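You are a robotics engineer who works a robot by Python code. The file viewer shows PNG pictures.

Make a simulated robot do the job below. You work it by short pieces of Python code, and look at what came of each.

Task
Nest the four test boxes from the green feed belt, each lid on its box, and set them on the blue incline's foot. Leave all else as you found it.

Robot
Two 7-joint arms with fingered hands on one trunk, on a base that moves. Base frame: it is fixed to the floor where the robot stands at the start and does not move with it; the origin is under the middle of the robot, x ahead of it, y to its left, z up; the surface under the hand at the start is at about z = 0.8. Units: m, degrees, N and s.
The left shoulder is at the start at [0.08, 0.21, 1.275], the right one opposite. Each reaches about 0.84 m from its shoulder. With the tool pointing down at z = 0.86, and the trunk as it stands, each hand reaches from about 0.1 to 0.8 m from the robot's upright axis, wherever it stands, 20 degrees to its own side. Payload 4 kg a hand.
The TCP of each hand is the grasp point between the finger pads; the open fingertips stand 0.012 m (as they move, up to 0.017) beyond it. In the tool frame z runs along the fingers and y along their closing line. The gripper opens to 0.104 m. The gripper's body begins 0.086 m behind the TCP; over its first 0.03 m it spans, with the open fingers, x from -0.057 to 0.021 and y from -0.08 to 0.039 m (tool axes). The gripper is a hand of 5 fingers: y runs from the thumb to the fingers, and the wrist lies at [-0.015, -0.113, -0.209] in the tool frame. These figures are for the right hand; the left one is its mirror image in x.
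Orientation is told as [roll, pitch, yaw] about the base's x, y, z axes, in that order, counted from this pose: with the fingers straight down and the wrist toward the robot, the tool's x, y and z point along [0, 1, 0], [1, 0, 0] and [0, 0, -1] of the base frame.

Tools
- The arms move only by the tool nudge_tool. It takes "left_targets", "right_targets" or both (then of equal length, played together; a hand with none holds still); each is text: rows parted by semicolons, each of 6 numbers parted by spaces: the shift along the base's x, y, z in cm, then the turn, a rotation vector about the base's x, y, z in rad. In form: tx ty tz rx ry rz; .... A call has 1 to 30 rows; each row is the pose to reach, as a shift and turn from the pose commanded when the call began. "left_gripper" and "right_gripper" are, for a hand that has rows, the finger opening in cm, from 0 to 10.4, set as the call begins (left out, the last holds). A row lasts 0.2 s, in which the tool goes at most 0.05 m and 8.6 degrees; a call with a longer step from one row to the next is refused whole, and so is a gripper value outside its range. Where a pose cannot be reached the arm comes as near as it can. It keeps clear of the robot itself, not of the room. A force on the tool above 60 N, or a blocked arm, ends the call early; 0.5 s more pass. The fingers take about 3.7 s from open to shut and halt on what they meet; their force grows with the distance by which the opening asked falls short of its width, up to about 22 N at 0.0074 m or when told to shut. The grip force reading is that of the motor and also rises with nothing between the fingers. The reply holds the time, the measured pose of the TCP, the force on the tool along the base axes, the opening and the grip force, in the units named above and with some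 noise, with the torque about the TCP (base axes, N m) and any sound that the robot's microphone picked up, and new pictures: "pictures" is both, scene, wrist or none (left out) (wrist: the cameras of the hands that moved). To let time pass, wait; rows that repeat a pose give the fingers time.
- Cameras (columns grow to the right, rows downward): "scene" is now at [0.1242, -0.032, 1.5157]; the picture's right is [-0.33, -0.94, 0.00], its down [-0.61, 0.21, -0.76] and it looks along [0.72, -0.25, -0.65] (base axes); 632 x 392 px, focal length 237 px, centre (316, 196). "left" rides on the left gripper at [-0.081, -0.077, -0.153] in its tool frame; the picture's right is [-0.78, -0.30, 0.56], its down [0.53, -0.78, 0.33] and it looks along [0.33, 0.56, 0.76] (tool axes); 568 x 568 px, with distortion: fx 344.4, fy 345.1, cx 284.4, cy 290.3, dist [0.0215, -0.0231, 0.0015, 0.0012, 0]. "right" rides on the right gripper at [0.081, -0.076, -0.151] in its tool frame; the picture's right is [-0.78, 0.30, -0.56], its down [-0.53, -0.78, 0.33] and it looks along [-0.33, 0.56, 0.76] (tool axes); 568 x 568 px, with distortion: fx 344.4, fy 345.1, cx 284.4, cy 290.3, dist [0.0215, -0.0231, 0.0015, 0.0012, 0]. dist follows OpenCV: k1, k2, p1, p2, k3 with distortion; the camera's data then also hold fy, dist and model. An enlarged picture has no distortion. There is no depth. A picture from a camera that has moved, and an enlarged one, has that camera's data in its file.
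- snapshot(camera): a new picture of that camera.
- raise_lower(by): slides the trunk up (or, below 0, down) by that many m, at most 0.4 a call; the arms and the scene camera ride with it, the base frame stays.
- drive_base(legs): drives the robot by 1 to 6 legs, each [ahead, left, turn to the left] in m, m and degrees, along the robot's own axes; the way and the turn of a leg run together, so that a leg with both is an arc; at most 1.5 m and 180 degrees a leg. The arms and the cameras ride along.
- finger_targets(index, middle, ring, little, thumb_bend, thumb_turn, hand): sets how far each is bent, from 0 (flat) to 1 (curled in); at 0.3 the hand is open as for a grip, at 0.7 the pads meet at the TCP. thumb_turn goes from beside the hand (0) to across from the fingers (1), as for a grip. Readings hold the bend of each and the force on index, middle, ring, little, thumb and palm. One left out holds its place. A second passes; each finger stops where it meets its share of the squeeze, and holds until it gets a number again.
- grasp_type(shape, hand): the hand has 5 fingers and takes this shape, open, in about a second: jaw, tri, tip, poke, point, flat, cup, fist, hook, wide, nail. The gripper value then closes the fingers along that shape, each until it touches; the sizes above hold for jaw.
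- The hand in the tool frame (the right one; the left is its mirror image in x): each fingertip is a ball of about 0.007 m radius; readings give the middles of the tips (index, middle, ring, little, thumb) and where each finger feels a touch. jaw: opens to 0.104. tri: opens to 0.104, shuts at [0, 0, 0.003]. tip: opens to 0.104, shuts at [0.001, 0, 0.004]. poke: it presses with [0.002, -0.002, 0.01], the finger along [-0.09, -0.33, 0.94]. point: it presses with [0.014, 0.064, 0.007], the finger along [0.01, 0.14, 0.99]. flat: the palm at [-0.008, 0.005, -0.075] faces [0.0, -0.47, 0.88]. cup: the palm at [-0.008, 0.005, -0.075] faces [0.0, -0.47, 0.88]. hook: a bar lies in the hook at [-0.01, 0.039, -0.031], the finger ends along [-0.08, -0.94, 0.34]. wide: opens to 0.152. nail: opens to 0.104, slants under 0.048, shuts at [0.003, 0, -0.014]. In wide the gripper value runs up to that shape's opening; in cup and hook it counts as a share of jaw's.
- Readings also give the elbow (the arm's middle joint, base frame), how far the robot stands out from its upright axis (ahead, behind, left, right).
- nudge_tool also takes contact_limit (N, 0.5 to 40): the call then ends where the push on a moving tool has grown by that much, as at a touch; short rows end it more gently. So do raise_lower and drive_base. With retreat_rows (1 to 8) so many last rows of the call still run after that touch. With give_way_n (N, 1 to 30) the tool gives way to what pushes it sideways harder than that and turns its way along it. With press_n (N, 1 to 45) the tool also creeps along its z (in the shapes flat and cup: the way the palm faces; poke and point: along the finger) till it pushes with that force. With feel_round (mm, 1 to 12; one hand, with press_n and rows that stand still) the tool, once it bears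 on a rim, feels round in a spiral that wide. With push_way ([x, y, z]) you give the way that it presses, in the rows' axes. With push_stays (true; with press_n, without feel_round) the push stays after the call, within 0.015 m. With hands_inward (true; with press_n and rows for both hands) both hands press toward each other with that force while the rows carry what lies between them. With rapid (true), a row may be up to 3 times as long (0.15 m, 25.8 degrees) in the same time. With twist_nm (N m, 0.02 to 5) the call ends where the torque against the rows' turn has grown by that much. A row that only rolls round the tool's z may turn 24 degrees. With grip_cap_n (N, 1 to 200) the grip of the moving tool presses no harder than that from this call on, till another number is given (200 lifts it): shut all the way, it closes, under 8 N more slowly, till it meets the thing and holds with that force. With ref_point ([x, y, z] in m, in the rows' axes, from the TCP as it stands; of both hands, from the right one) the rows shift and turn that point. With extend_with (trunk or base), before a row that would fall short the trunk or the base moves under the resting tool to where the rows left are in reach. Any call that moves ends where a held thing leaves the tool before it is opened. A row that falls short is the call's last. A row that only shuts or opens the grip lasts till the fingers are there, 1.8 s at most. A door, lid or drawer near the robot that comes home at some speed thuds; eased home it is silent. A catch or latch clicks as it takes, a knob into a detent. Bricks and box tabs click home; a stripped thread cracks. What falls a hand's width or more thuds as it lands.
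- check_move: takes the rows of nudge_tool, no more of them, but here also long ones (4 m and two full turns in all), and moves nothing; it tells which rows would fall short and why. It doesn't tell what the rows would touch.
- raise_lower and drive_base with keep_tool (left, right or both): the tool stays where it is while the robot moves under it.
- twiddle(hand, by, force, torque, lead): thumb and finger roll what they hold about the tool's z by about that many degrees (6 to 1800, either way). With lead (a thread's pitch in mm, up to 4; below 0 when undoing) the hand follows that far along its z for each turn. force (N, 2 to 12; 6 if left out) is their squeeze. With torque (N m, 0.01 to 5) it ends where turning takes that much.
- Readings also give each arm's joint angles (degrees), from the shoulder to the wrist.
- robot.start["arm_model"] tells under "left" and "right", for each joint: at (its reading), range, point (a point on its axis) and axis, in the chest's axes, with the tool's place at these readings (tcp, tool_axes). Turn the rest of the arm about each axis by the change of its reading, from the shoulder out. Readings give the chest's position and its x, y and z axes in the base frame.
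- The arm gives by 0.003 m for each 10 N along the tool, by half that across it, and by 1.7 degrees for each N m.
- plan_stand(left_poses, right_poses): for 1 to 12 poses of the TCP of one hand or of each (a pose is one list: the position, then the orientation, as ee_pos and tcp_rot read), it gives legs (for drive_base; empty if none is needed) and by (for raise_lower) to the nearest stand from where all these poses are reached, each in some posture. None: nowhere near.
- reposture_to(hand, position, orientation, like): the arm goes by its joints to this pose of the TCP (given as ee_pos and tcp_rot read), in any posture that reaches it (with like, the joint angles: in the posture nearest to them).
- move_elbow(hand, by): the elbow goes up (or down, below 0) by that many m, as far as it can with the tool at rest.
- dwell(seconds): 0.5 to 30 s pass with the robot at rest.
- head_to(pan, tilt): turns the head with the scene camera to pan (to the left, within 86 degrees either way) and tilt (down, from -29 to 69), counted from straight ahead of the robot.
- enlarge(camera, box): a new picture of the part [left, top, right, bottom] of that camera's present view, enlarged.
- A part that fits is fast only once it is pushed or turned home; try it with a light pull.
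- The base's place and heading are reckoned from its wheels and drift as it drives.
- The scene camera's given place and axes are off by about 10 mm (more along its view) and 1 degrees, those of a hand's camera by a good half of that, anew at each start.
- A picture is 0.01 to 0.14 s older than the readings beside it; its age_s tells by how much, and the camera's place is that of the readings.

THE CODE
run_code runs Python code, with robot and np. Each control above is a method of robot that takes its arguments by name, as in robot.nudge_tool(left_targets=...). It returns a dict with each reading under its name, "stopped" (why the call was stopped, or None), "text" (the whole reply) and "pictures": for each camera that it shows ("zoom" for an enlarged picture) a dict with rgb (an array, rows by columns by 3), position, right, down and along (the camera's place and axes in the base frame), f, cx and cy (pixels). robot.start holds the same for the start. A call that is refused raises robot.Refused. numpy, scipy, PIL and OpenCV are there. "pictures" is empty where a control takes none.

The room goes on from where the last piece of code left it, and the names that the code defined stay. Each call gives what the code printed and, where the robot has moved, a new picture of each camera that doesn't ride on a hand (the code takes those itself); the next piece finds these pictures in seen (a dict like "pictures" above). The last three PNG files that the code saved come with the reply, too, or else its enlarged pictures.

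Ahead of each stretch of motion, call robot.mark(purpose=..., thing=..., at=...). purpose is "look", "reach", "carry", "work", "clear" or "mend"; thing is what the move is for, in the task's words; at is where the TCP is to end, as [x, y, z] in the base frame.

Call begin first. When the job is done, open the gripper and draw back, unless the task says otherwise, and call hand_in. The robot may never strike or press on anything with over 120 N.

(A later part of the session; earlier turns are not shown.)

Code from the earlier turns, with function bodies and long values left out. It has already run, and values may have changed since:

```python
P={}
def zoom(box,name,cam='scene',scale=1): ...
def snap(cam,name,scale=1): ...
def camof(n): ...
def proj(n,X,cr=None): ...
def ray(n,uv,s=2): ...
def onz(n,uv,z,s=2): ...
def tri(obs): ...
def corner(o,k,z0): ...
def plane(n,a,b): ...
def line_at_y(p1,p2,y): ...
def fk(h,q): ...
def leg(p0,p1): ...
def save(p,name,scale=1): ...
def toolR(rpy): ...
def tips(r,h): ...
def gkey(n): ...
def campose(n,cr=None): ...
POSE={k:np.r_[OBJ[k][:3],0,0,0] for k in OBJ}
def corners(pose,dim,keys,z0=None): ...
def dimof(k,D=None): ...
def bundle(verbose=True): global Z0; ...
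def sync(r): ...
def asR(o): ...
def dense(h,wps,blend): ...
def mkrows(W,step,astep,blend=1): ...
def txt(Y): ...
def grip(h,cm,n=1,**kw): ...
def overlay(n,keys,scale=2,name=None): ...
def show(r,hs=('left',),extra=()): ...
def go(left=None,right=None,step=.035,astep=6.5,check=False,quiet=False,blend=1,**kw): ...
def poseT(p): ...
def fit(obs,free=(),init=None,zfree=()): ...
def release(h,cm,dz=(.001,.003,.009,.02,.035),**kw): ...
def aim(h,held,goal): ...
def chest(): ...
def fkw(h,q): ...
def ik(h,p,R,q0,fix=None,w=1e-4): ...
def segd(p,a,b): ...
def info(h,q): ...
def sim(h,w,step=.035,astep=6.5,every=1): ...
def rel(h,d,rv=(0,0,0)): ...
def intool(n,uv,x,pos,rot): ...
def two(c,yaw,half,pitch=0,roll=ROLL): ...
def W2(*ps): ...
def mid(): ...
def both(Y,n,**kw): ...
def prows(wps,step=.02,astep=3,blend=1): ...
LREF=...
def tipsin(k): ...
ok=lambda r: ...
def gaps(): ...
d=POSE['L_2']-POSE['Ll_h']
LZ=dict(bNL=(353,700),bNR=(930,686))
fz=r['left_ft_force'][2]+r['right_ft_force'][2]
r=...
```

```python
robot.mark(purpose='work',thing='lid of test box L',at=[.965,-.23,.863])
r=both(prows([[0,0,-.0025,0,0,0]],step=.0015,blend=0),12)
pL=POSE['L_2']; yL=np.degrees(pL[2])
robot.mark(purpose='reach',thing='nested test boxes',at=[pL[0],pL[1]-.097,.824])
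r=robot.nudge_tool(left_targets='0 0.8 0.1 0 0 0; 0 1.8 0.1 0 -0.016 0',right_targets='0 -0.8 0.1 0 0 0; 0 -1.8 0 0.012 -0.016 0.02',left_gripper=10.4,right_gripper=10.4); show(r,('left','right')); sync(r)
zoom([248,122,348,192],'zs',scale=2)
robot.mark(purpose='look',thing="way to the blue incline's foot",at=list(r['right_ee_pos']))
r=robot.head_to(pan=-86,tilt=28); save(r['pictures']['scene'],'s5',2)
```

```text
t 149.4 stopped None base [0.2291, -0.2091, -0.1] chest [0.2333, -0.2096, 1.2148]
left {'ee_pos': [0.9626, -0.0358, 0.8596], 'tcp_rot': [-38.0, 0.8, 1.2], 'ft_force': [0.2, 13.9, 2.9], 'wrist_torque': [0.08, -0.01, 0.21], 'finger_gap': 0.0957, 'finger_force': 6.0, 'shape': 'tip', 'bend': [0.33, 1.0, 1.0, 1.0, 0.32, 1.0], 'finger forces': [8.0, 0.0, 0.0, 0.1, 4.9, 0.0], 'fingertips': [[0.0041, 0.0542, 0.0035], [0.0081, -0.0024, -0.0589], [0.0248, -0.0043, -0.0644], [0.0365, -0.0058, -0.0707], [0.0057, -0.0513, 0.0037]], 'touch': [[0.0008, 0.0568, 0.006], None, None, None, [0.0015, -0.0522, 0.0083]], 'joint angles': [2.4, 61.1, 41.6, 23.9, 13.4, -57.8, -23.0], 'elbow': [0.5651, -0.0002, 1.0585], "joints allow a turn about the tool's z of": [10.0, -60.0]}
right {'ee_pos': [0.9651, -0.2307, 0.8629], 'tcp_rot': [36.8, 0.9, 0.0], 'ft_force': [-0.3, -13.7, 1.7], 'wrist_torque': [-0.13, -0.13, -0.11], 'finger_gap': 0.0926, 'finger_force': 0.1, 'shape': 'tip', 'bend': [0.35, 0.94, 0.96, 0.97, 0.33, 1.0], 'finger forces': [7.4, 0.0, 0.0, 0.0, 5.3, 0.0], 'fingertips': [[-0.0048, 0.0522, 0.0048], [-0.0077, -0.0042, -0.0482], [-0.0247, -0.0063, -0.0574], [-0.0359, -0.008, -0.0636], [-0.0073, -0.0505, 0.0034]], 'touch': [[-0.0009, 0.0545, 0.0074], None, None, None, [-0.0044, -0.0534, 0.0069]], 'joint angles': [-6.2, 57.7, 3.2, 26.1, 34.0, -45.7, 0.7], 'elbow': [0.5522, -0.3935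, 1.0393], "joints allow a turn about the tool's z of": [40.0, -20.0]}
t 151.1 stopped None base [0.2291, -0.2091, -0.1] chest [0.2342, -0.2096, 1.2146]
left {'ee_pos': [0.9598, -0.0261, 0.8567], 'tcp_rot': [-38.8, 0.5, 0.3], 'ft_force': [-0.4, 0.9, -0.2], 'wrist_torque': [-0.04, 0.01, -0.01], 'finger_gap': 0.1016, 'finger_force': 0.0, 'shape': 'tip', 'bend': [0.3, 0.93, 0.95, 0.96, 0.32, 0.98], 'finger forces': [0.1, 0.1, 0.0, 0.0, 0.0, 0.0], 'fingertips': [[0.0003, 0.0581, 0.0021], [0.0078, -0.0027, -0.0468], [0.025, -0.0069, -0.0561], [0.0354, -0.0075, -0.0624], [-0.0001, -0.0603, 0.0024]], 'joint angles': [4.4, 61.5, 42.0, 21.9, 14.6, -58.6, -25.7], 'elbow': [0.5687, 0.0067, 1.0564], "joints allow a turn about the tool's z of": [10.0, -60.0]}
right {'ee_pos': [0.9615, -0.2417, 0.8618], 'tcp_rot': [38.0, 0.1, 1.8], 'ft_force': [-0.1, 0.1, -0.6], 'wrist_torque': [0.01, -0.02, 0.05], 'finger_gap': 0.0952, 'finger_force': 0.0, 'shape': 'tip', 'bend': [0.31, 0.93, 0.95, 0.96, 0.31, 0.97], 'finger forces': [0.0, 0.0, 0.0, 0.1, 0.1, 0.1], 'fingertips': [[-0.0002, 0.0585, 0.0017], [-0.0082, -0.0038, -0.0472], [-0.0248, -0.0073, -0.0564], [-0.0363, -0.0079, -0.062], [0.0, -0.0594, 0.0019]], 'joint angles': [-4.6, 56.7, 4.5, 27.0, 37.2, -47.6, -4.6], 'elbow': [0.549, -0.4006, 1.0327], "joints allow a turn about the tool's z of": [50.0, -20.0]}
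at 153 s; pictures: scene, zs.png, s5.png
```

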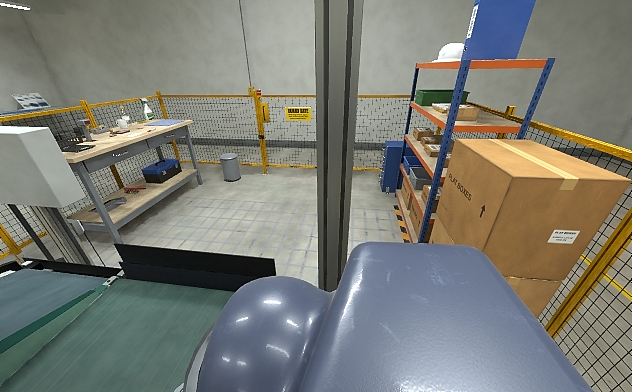

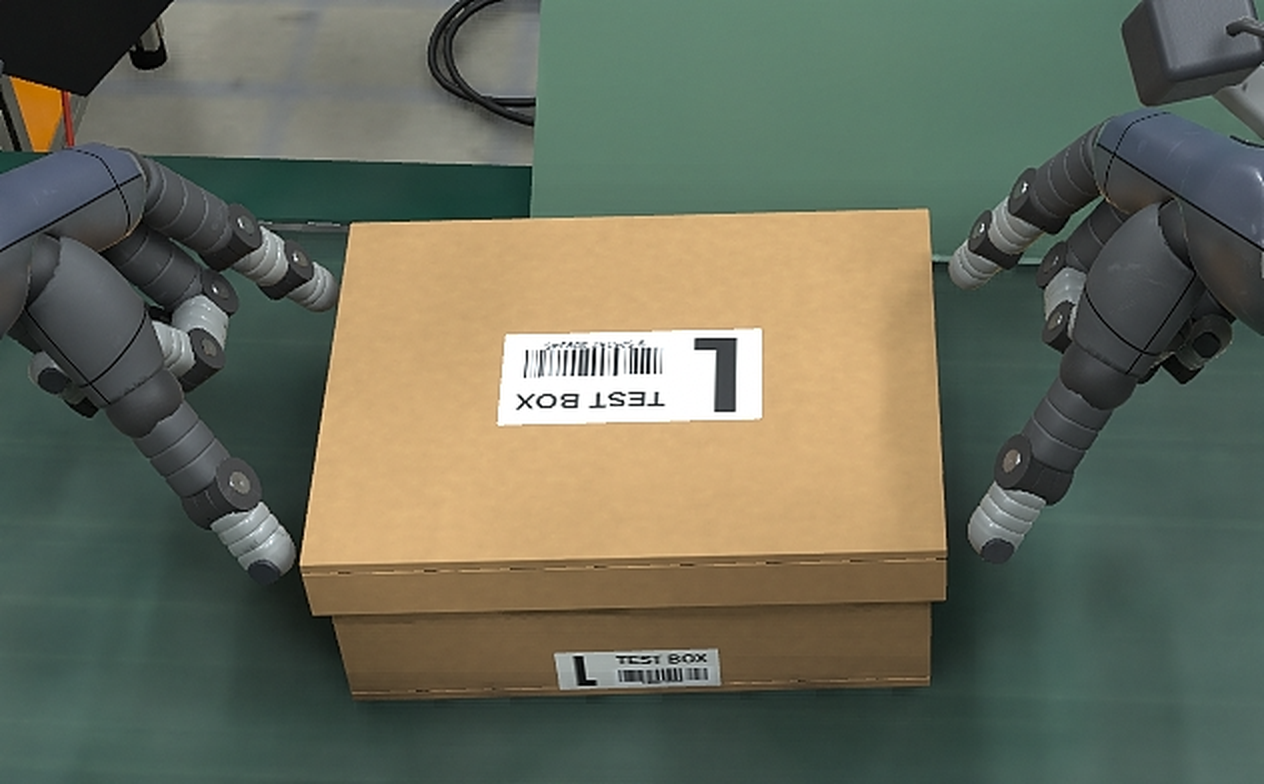

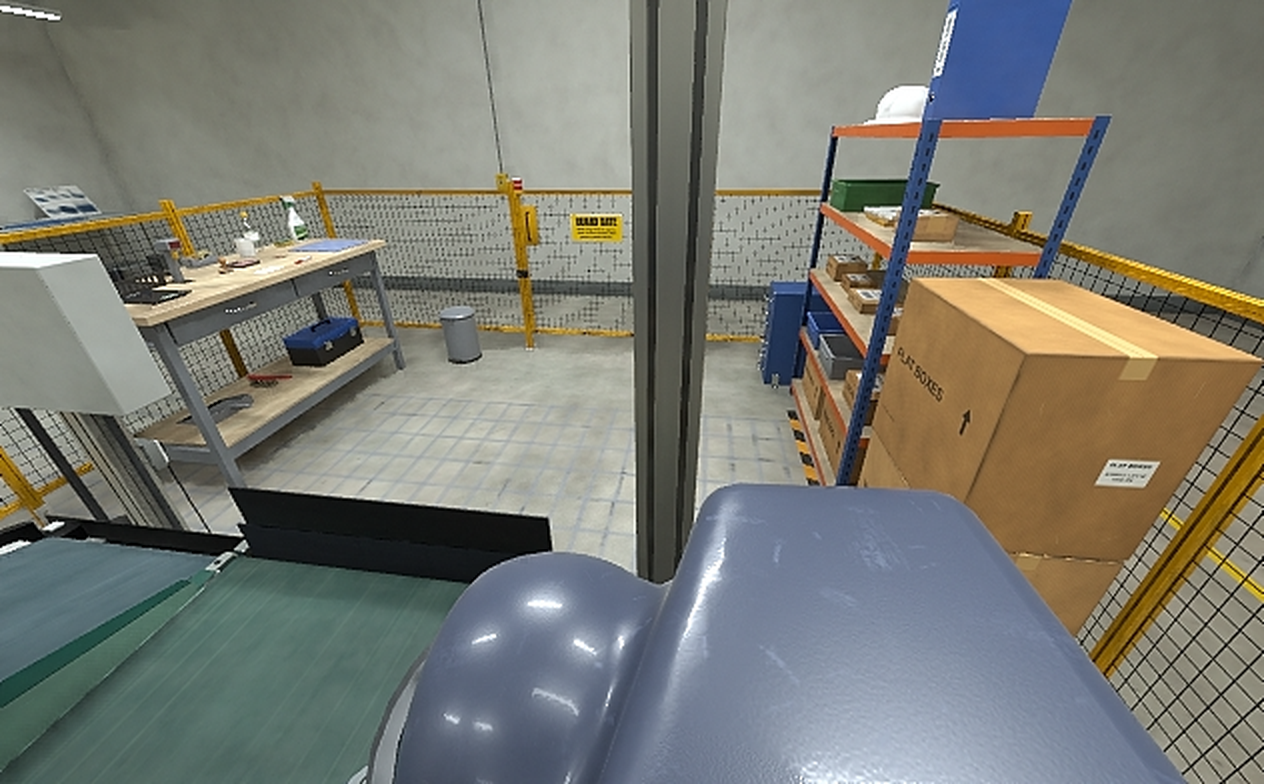

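```python
print([k for k in P.keys()])
snap('scene','s5b',2)
```

```text
['l0', 'r0', 's0', 'zA', 'zB', 'zC', 'lA', 'lB', 'rA', 'rB', 'rC', 'zD', 'zE', 'zF', 'rD', 's1', 'zG', 'lC', 'rE', 'zH', 's2', 'zI', 'zJ', 'l1', 'l2', 's3', 'zK', 'l3', 'zL', 'l4', 'zM', 'l5', 'zN', 'l6', 'zO', 'l7', 'zP', 'l8', 'l9', 'l10', 'zQ', 'l11', 'zR', 'l12', 'zS', 'l13', 'l14', 'l15', 'zT', 'l16', 'zU', 'l17', 'zV', 'l18', 'zW', 'l19', 'zX', 'l20', 'l21', 'zY', 'l21z', 'l22', 'zZ', 'l23', 'za', 'l23z', 'l24', 'zb', 'l25', 'zc', 'l26', 'zd', 'l27', 'l28', 'ze', 'l29', 'zf', 'l30', 'zg', 'l31', 'zh', 'l32', 'zi', 'zj', 's4', 'r1', 'l33', 'zk', 'zl', 'l34', 'r2', 'zm', 'l35', 'r3', 'zn', 'zo', 'l36', 'r4', 'l37', 'l38', 'l39', 'r5', 'l40', 'r6', 'zp', 'l41', 'r7', 'zq', 'zr', 'l42', 'r8', 'zs', 's5']
at 155 s; pictures: s5b.png
```

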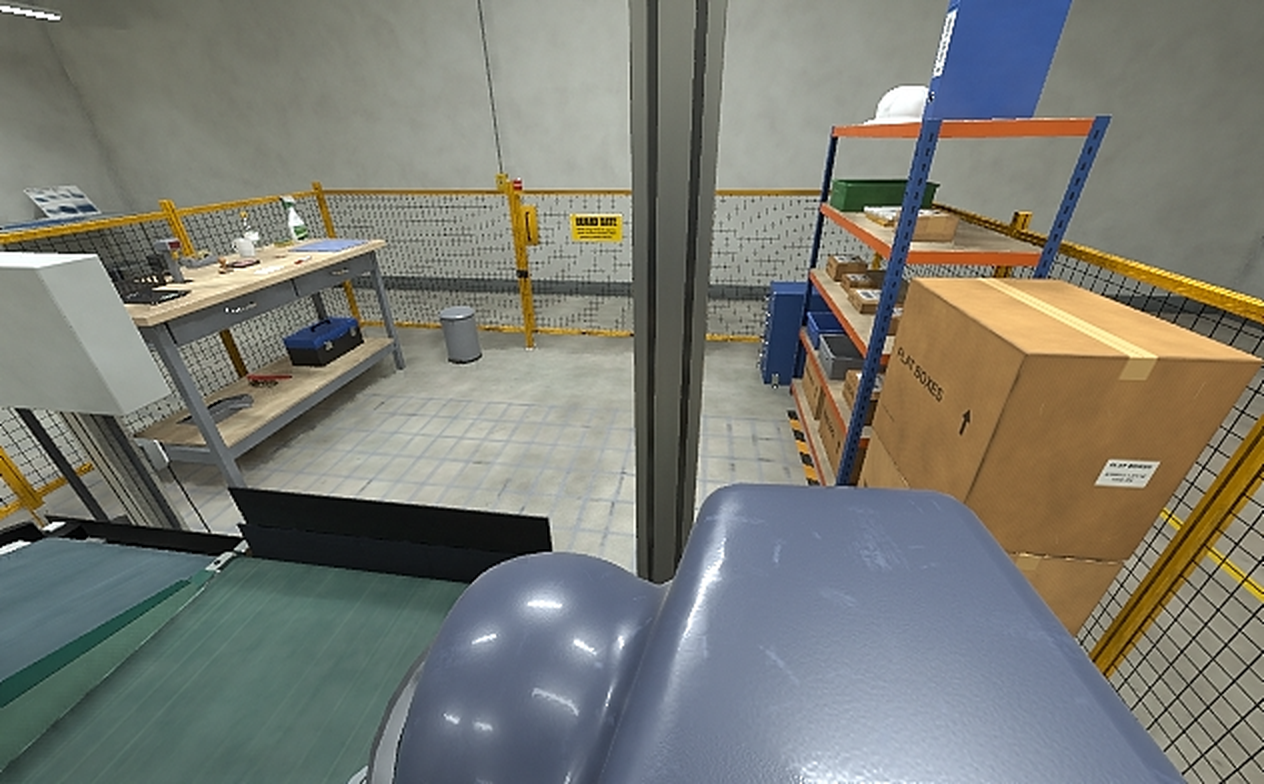

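```python
np.set_printoptions(precision=3,suppress=True)
print(P['s5b']['position'])
for nm,uv in [('stripe far',(790,410)),('stripe near',(812,484)),('shelf far foot',(797,405)),('drawer cab',(765,387)),('gate post',(530,348)),('fence far base',(735,340)),('bench leg',(400,368))]:
    print(nm,onz('s5b',uv,0))
for nm,uv in [('c FL',(912,279)),('c FR',(1060,280)),('c NR',(1262,360)),('c NL',(1028,354)),('seam L',(1010,553)),('seam R',(1122,562)),('shelf near top',(932,120)),('shelf near low',(845,485)),('shelf far top',(835,128)),('shelf back top',(1103,117)),('fence post a',(1264,420)),('fence post b',(1095,675)),('rail a',(1020,220)),('rail b',(1264,310))]:
    o,d=ray('s5b',uv); print(nm,d/abs(d[1]))
zoom([370,130,632,392],'zt',scale=1)
zoom([370,170,450,250],'zu',scale=1)
```

```text
[ 0.272 -0.314  1.477]
stripe far [-0.46  -2.859  0.   ]
stripe near [-0.418 -2.162  0.   ]
shelf far foot [-0.515 -2.923  0.   ]
drawer cab [-0.359 -3.153  0.   ]
gate post [ 1.383 -3.724  0.   ]
fence far base [-0.251 -3.97   0.   ]
bench leg [ 2.24  -3.309 -0.   ]
c FL [-0.486 -1.    -0.263]
c FR [-0.768 -1.    -0.263]
c NR [-1.225 -1.    -0.426]
c NL [-0.766 -1.    -0.423]
seam L [-0.93  -1.    -1.005]
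seam R [-1.217 -1.    -1.018]
shelf near top [-0.448 -1.     0.018]
shelf near low [-0.457 -1.    -0.797]
shelf far top [-0.284 -1.     0.009]
shelf back top [-0.728 -1.     0.018]
fence post a [-1.309 -1.    -0.569]
fence post b [-1.354 -1.    -1.506]
rail a [-0.653 -1.    -0.149]
rail b [-1.168 -1.    -0.319]
at 158 s; pictures: zt.png, zu.png
```

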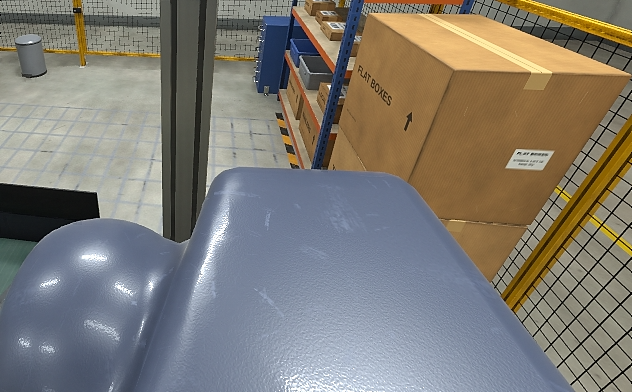

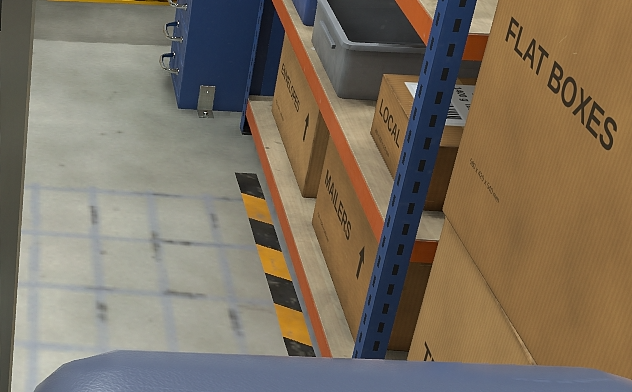

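```python
zoom([430,190,480,220],'zv',scale=2)
zoom([0,230,160,330],'zw',scale=2)
```

```text
at 160 s; pictures: zv.png, zw.png
```

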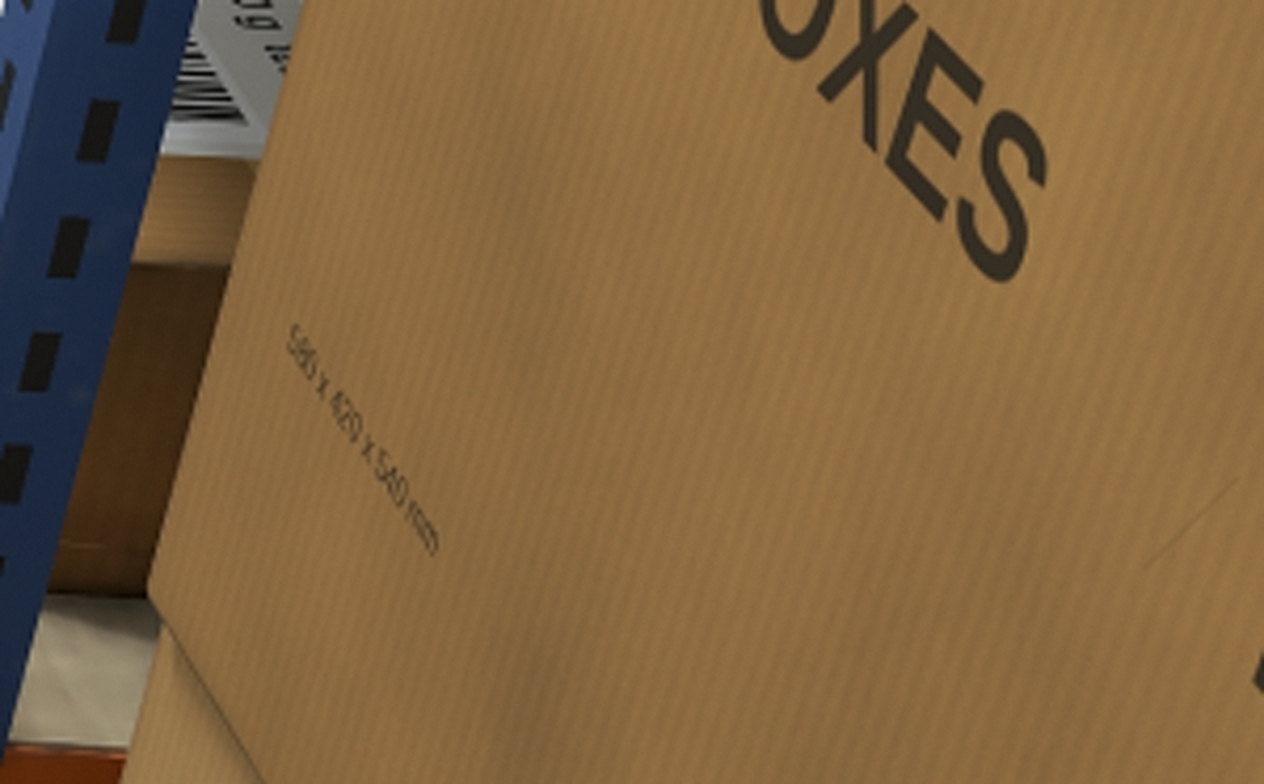

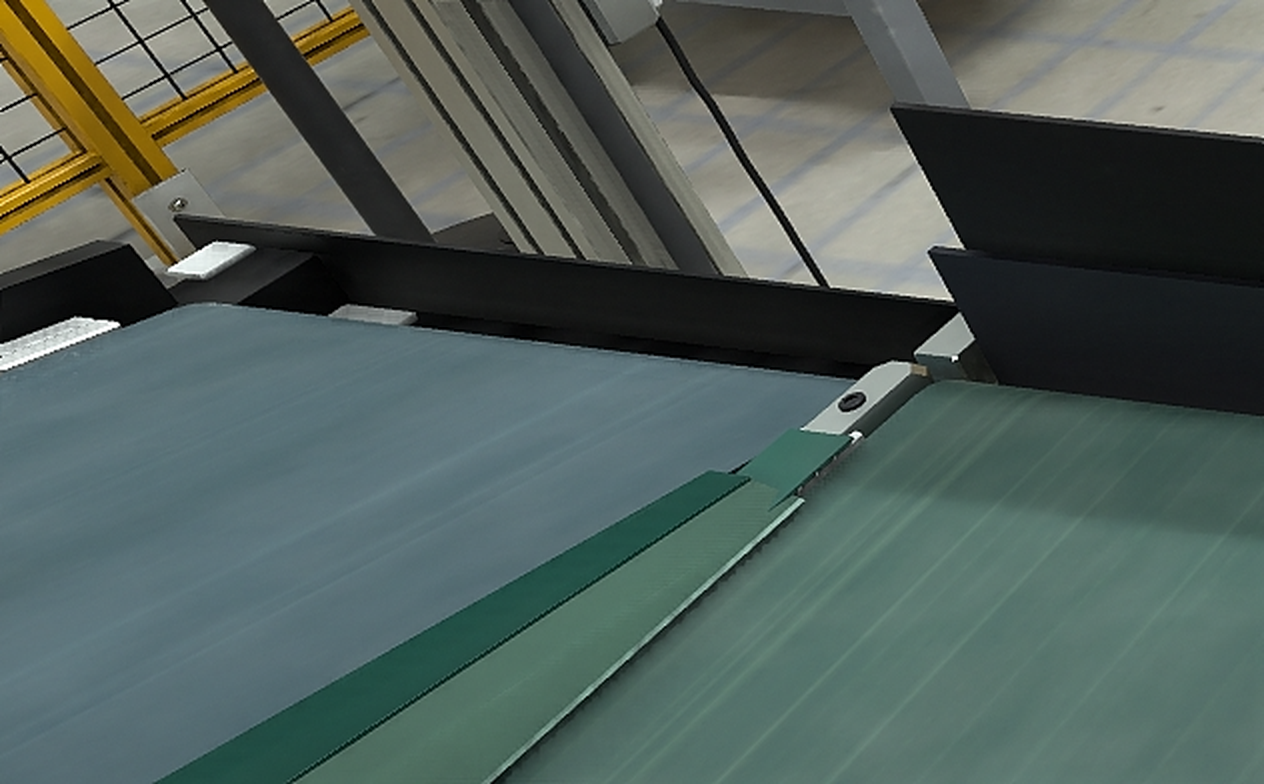

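```python
robot.mark(purpose='reach',thing='nested test boxes',at=[float(pL[0]),float(pL[1]),.822])
r=robot.head_to(pan=0,tilt=45); save(r['pictures']['scene'],'s6',2)
r=robot.raise_lower(by=-.034); show(r,('left','right')); sync(r)
print(go(**W2(two([pL[0],pL[1],.823],yL,.0965)),check=True))
snap('left','l43',2); snap('right','r9',2)
```

```text
t 163.8 stopped None base [0.2291, -0.2091, -0.1] chest [0.2335, -0.2083, 1.1803]
left {'ee_pos': [0.9576, -0.0263, 0.8237], 'tcp_rot': [-38.8, 0.5, 0.3], 'ft_force': [-0.7, 0.0, 0.4], 'wrist_torque': [-0.04, 0.0, -0.01], 'finger_gap': 0.1016, 'finger_force': 0.1, 'shape': 'tip', 'bend': [0.3, 0.93, 0.95, 0.96, 0.32, 0.98], 'finger forces': [0.0, 0.0, 0.0, 0.1, 0.0, 0.0], 'fingertips': [[0.0003, 0.0581, 0.0021], [0.0078, -0.0027, -0.0468], [0.025, -0.0069, -0.0561], [0.0354, -0.0075, -0.0624], [-0.0001, -0.0603, 0.0024]], 'joint angles': [4.1, 61.2, 42.3, 22.7, 14.4, -59.0, -25.6], 'elbow': [0.566, 0.0062, 1.0248]}
right {'ee_pos': [0.9601, -0.2424, 0.8266], 'tcp_rot': [38.0, 0.1, 1.8], 'ft_force': [0.0, 0.1, -0.3], 'wrist_torque': [0.02, 0.01, 0.02], 'finger_gap': 0.0952, 'finger_force': 0.1, 'shape': 'tip', 'bend': [0.31, 0.93, 0.95, 0.96, 0.31, 0.97], 'finger forces': [0.0, 0.0, 0.0, 0.1, 0.1, 0.0], 'fingertips': [[-0.0002, 0.0585, 0.0017], [-0.0082, -0.0038, -0.0472], [-0.0248, -0.0073, -0.0564], [-0.0363, -0.0079, -0.062], [0.0, -0.0594, 0.0019]], 'joint angles': [-4.6, 56.7, 4.5, 27.0, 37.2, -47.6, -4.6], 'elbow': [0.5455, -0.3995, 0.9991]}
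1 ['every row is in reach']
True
at 165 s; pictures: scene, s6.png, l43.png, r9.png
```

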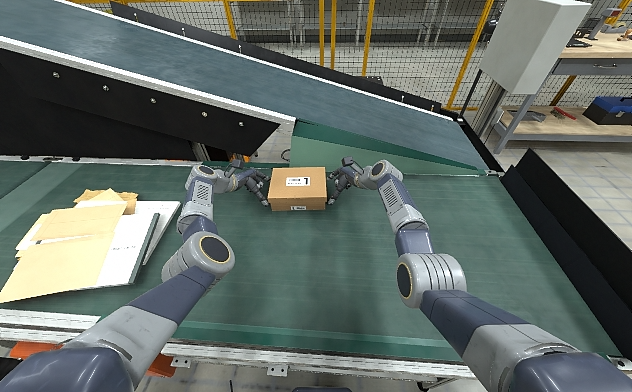

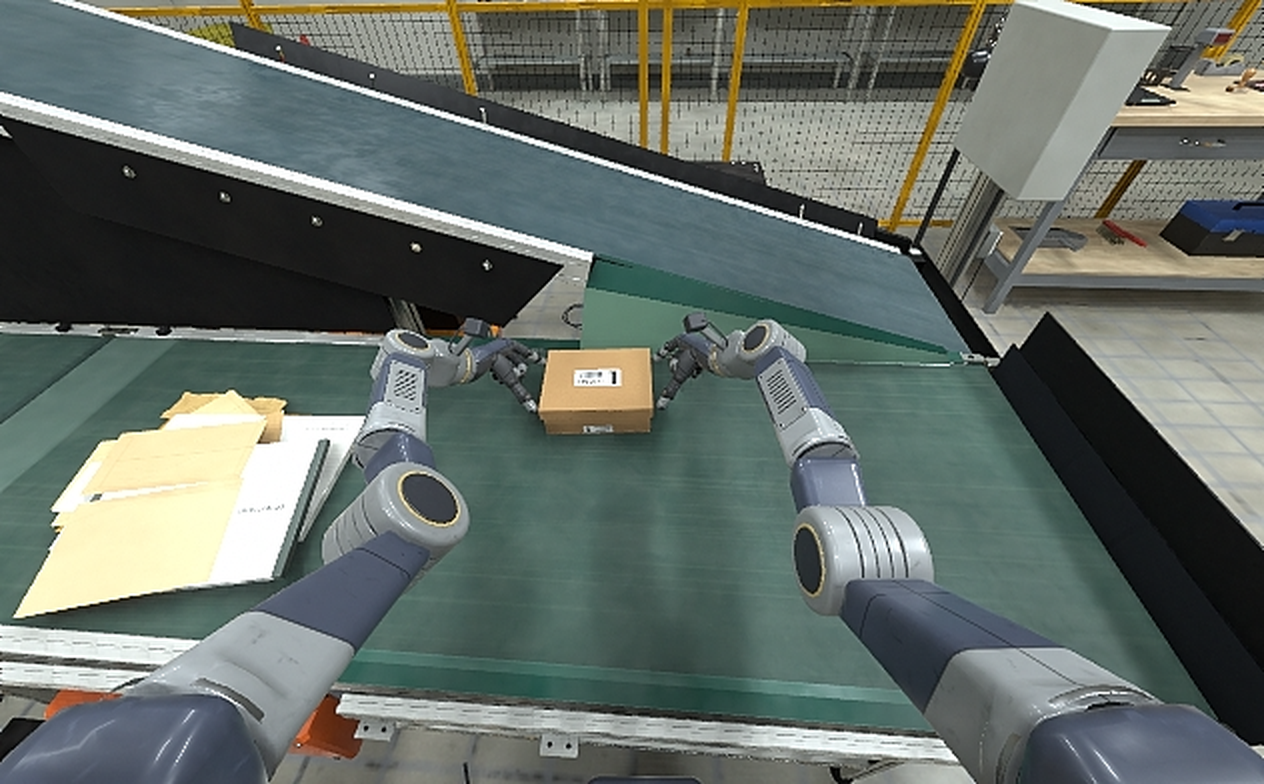

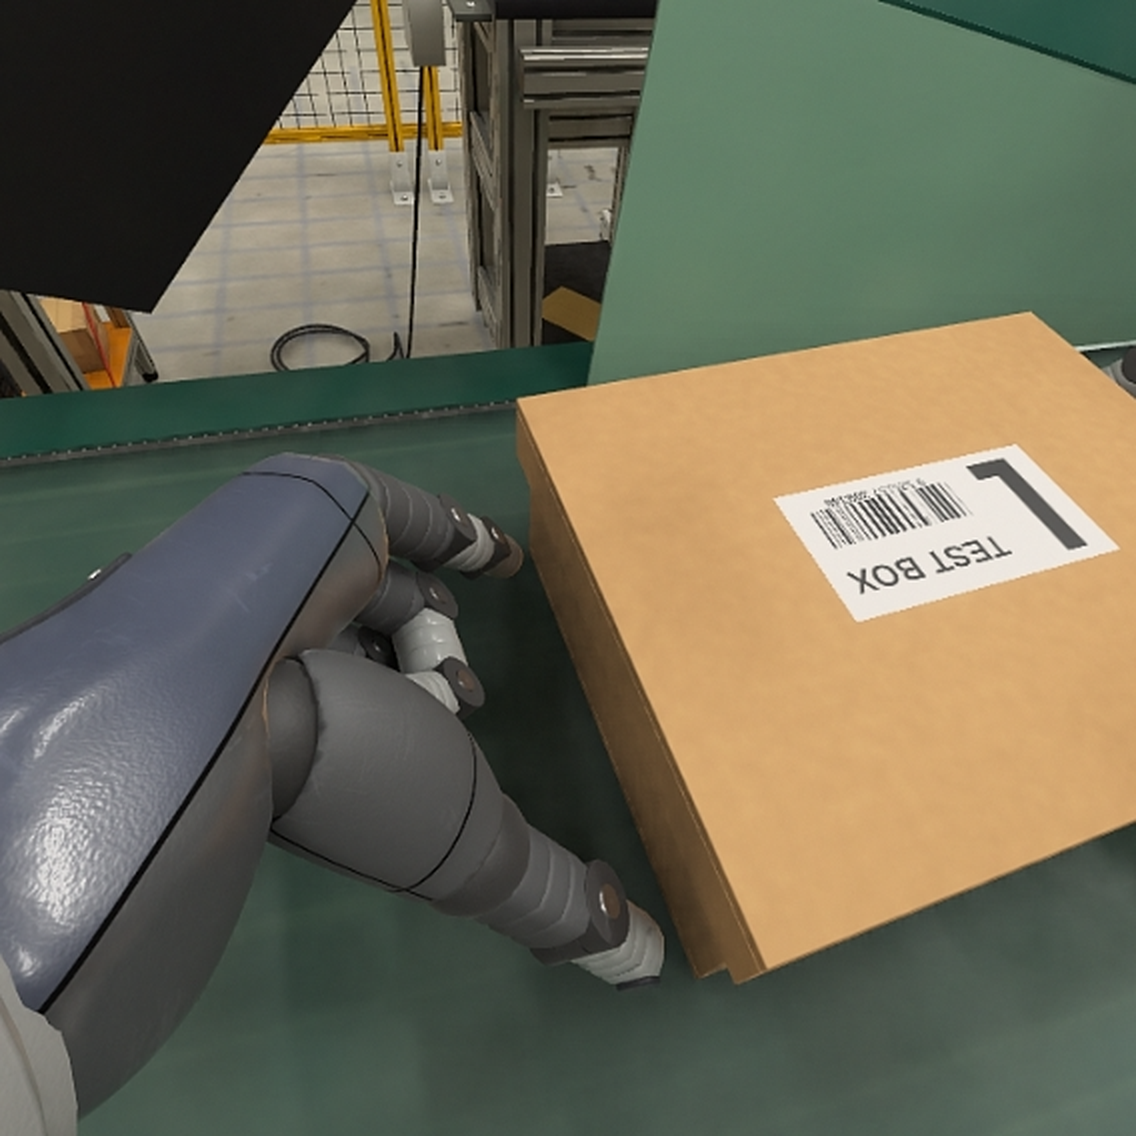

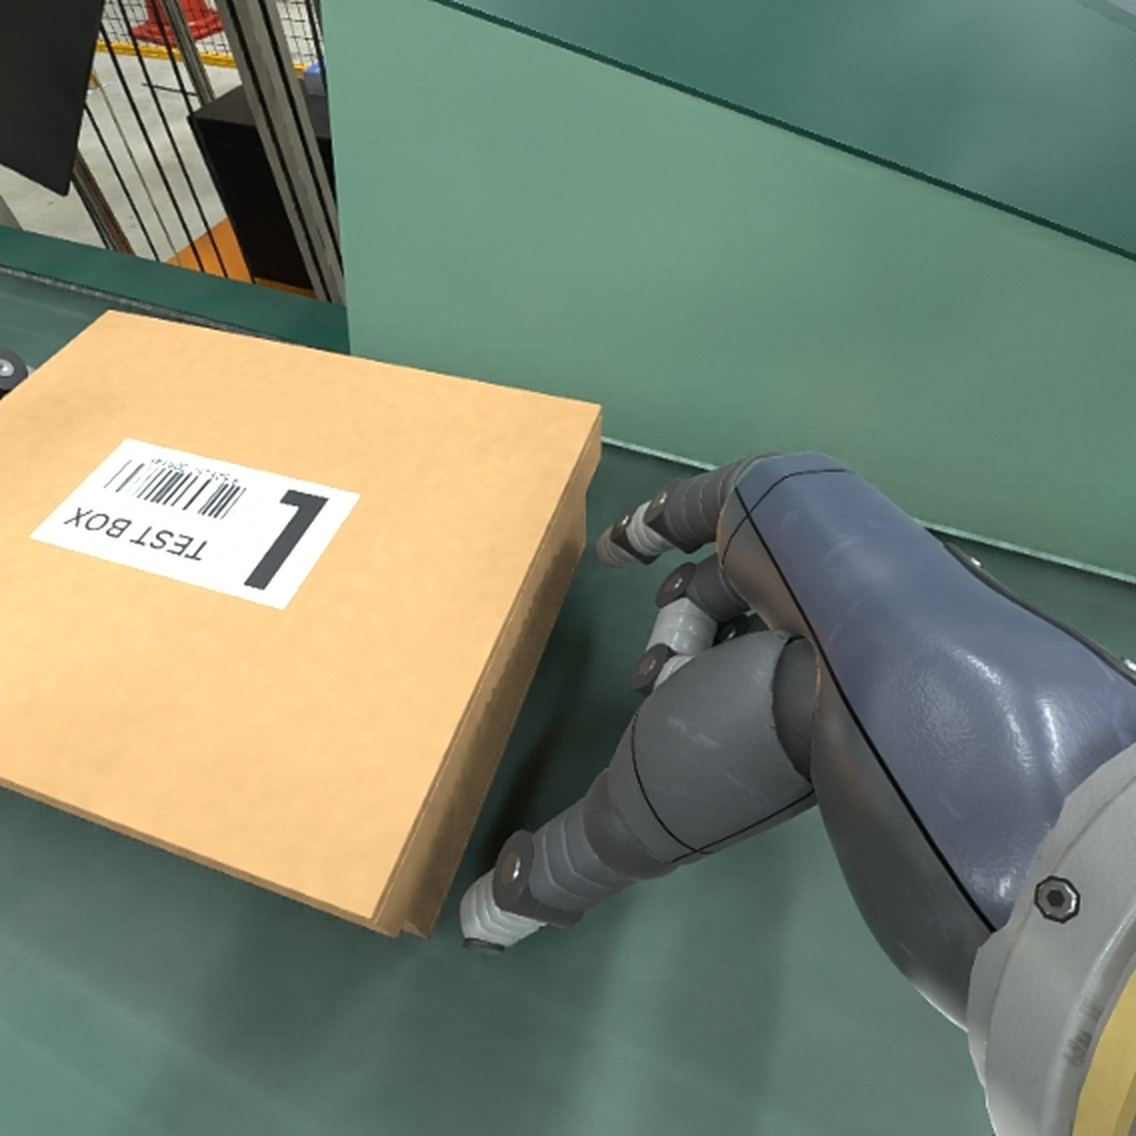

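```python
r=go(**W2(two([pL[0],pL[1],.824],yL,.0960)))
r=both(np.zeros((6,6)),18)
print(ok(r))
snap('left','l44',2); snap('right','r10',2)
```

```text
t 167.3 stopped None base [0.2291, -0.2091, -0.1] chest [0.2339, -0.2083, 1.1803]
left {'ee_pos': [0.9598, -0.0365, 0.8253], 'tcp_rot': [-37.6, -0.1, 1.4], 'ft_force': [0.3, 1.6, 0.1], 'wrist_torque': [0.02, -0.01, -0.02], 'finger_gap': 0.1016, 'finger_force': 0.0, 'shape': 'tip', 'bend': [0.3, 0.93, 0.95, 0.96, 0.32, 0.98], 'finger forces': [0.6, 0.0, 0.0, 0.0, 0.9, 0.0], 'fingertips': [[0.0003, 0.0581, 0.0021], [0.0078, -0.0027, -0.0468], [0.025, -0.0069, -0.0561], [0.0354, -0.0075, -0.0624], [0.0012, -0.0599, 0.0011]], 'touch': [[-0.0057, 0.0582, 0.0055], None, None, None, [-0.0045, -0.0599, 0.0066]], 'joint angles': [1.3, 59.9, 41.9, 26.4, 13.8, -58.3, -23.4], 'elbow': [0.5565, -0.0062, 1.0164], "joints allow a turn about the tool's z of": [10.0, -60.0]}
right {'ee_pos': [0.9656, -0.2309, 0.8262], 'tcp_rot': [37.9, 0.3, 1.4], 'ft_force': [0.2, -0.7, 0.4], 'wrist_torque': [-0.01, 0.03, 0.03], 'finger_gap': 0.0951, 'finger_force': 0.0, 'shape': 'tip', 'bend': [0.31, 0.93, 0.95, 0.96, 0.31, 0.97], 'finger forces': [0.3, 0.1, 0.1, 0.2, 0.6, 0.1], 'fingertips': [[-0.0002, 0.0585, 0.0017], [-0.0082, -0.0038, -0.0472], [-0.0248, -0.0073, -0.0564], [-0.0363, -0.0079, -0.062], [-0.0005, -0.0605, 0.0023]], 'touch': [None, None, None, None, [0.0062, -0.0595, 0.0055]], 'joint angles': [-5.7, 58.3, 4.5, 24.0, 36.9, -45.5, -3.9], 'elbow': [0.5542, -0.3942, 1.0061], "joints allow a turn about the tool's z of": [50.0, -10.0]}
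t 169.1 stopped None base [0.2291, -0.2091, -0.1] chest [0.2337, -0.2083, 1.1802]
left {'ee_pos': [0.9615, -0.0411, 0.8262], 'tcp_rot': [-37.1, 0.1, 1.9], 'ft_force': [-1.6, 18.8, 0.0], 'mean force': [-1.26, 12.27, 0.04], 'wrist_torque': [0.06, 0.2, -0.01], 'finger_gap': 0.0989, 'finger_force': 0.1, 'shape': 'tip', 'bend': [0.3, 0.93, 0.95, 0.96, 0.34, 1.0], 'finger forces': [9.3, 0.0, 0.0, 0.1, 9.2, 0.1], 'fingertips': [[0.0011, 0.0595, 0.0019], [0.0078, -0.0027, -0.0468], [0.025, -0.0069, -0.0561], [0.0354, -0.0075, -0.0624], [0.0038, -0.0605, 0.0014]], 'touch': [[-0.0023, 0.0618, 0.0059], None, None, None, [0.0005, -0.0658, 0.0052]], 'joint angles': [0.3, 59.7, 41.6, 27.4, 13.0, -57.7, -21.9], 'elbow': [0.562, -0.0145, 1.0146], "joints allow a turn about the tool's z of": [20.0, -60.0]}
right {'ee_pos': [0.9665, -0.2264, 0.827], 'tcp_rot': [37.5, 0.1, 0.7], 'ft_force': [-0.6, -18.5, 0.0], 'mean force': [-0.71, -11.98, 1.65], 'wrist_torque': [-0.05, 0.12, -0.07], 'finger_gap': 0.1016, 'finger_force': 0.1, 'shape': 'tip', 'bend': [0.3, 0.93, 0.95, 0.96, 0.26, 0.97], 'finger forces': [10.4, 0.0, 0.0, 0.1, 8.4, 0.0], 'fingertips': [[-0.0012, 0.0569, 0.0014], [-0.0082, -0.0038, -0.0472], [-0.0248, -0.0073, -0.0564], [-0.0363, -0.0079, -0.062], [-0.0028, -0.0611, 0.0003]], 'touch': [[0.0019, 0.0603, 0.0056], None, None, None, [0.0004, -0.0615, 0.0044]], 'joint angles': [-6.5, 58.6, 4.2, 23.8, 35.6, -44.3, -2.0], 'elbow': [0.5524, -0.3906, 1.0052], "joints allow a turn about the tool's z of": [40.0, -10.0]}
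True
at 169 s; pictures: scene, l44.png, r10.png
```

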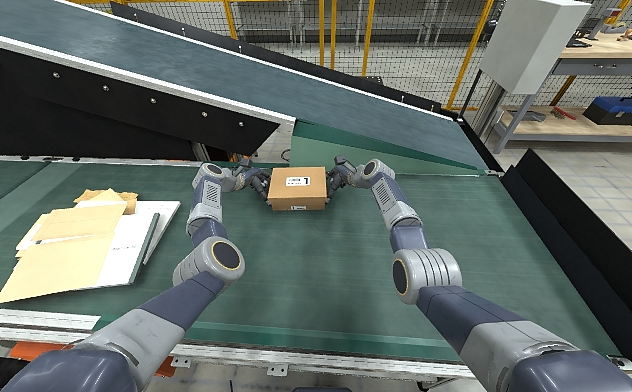

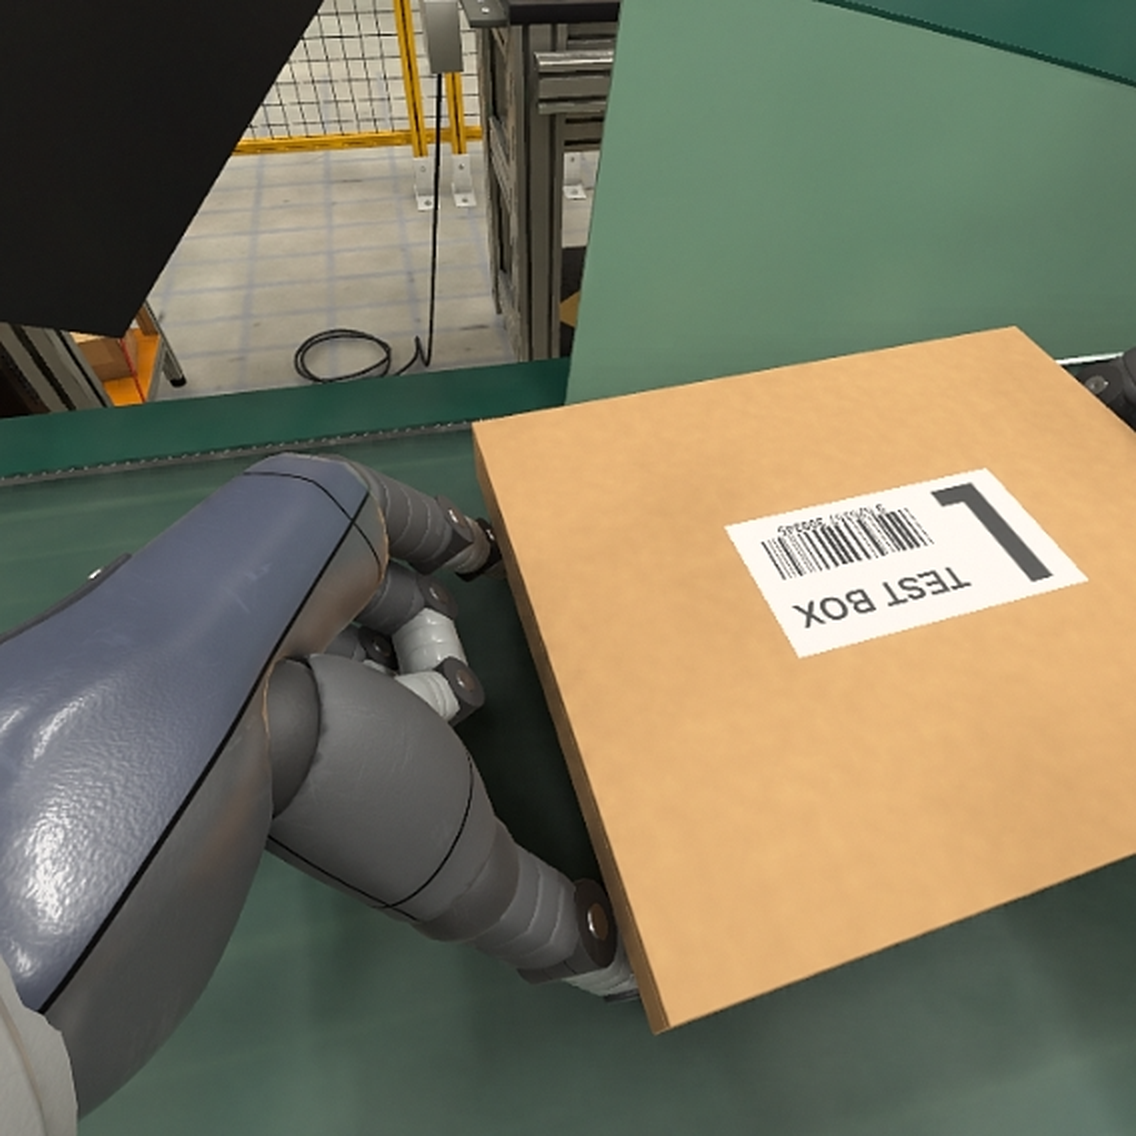

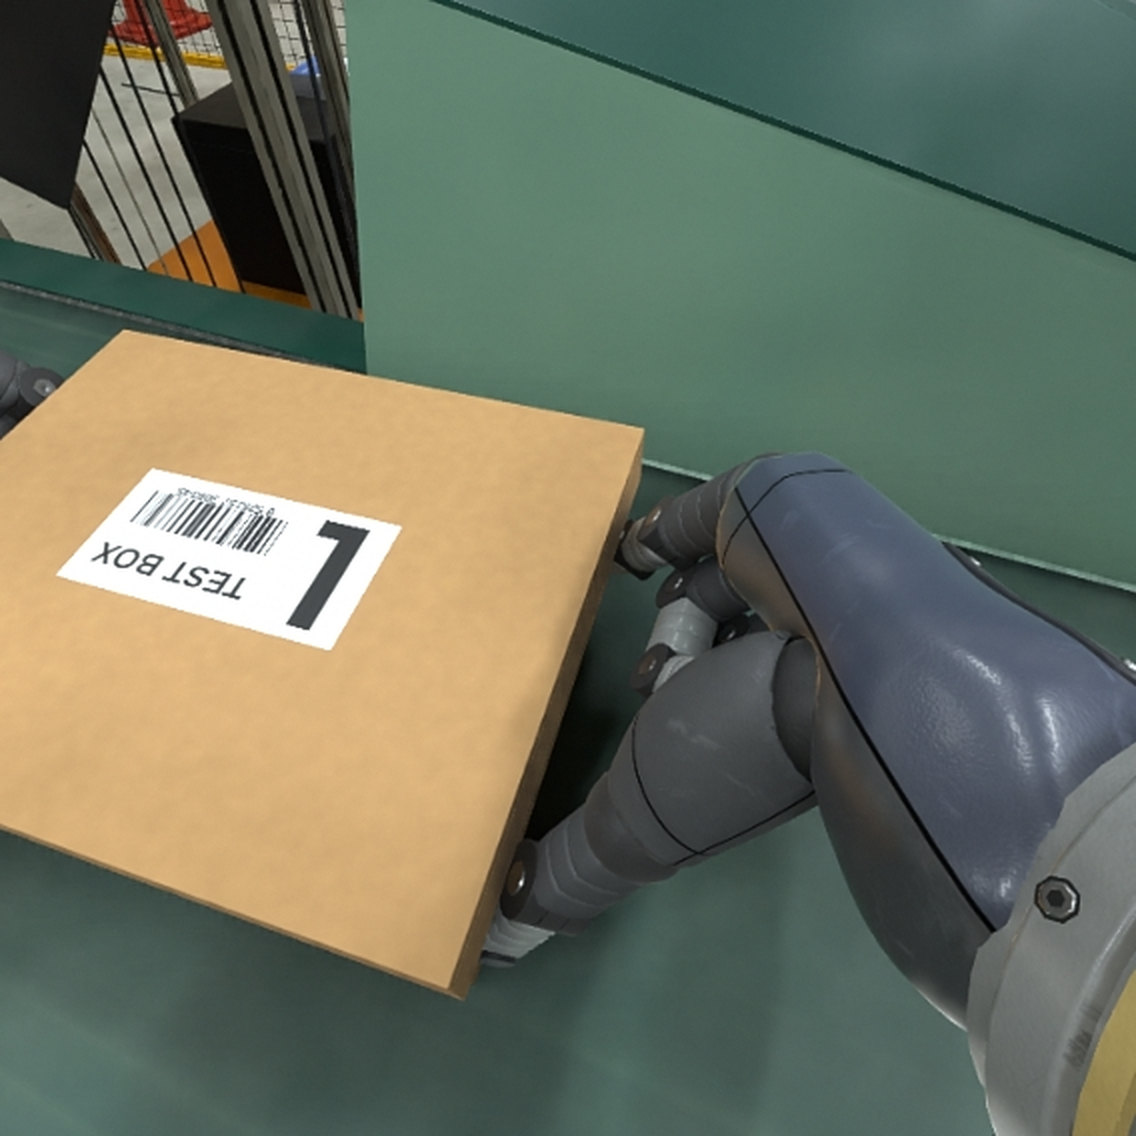

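```python
robot.mark(purpose='carry',thing='nested test boxes',at=[1.32,-.72,.86])
Y=np.array([[0,0,.003,0,0,0],[0,0,.008,0,0,0],[-.001,0,.015,0,0,0],[-.004,0,.023,0,0,0],[-.009,0,.030,0,0,0],[-.015,0,.035,0,0,0],[-.018,0,.037,0,0,0]])
r=both(Y,18); print(ok(r))
snap('left','l45',1); zoom([240,130,360,230],'zx',scale=2)
```

```text
t 171.0 stopped None base [0.2291, -0.2091, -0.1] chest [0.2337, -0.2095, 1.1796]
left {'ee_pos': [0.9446, -0.0385, 0.8627], 'tcp_rot': [-37.1, 0.0, 2.5], 'ft_force': [0.8, 19.4, -1.8], 'wrist_torque': [0.1, 0.13, 0.22], 'finger_gap': 0.0971, 'finger_force': 0.0, 'shape': 'tip', 'bend': [0.33, 0.93, 0.95, 0.96, 0.3, 0.99], 'finger forces': [11.6, 0.0, 0.0, 0.0, 7.8, 0.0], 'fingertips': [[0.0001, 0.0549, 0.003], [0.0078, -0.0027, -0.0468], [0.025, -0.0069, -0.0561], [0.0354, -0.0075, -0.0624], [0.0025, -0.0628, 0.0002]], 'touch': [[-0.003, 0.0596, 0.008], None, None, None, [-0.0014, -0.0659, 0.0045]], 'joint angles': [-4.2, 56.2, 41.3, 42.9, 12.4, -67.0, -16.6], 'elbow': [0.5497, -0.0304, 1.0015], "joints allow a turn about the tool's z of": [30.0, -70.0]}
right {'ee_pos': [0.9483, -0.2271, 0.8624], 'tcp_rot': [37.4, -0.2, 0.6], 'ft_force': [0.1, -20.0, -1.7], 'wrist_torque': [-0.06, -0.15, -0.13], 'finger_gap': 0.0959, 'finger_force': 0.2, 'shape': 'tip', 'bend': [0.34, 0.93, 0.95, 0.96, 0.3, 0.98], 'finger forces': [11.2, 0.0, 0.0, 0.0, 8.2, 0.1], 'fingertips': [[0.0011, 0.0548, 0.003], [-0.0082, -0.0038, -0.0472], [-0.0248, -0.0073, -0.0564], [-0.0363, -0.0079, -0.062], [0.002, -0.0641, -0.0001]], 'touch': [[0.0042, 0.0602, 0.0083], None, None, None, [0.0058, -0.0673, 0.0045]], 'joint angles': [-6.6, 53.0, 2.7, 40.4, 31.3, -53.0, 6.5], 'elbow': [0.5361, -0.3951, 0.9845], "joints allow a turn about the tool's z of": [60.0, -40.0]}
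True
at 171 s; pictures: scene, l45.png, zx.png
```

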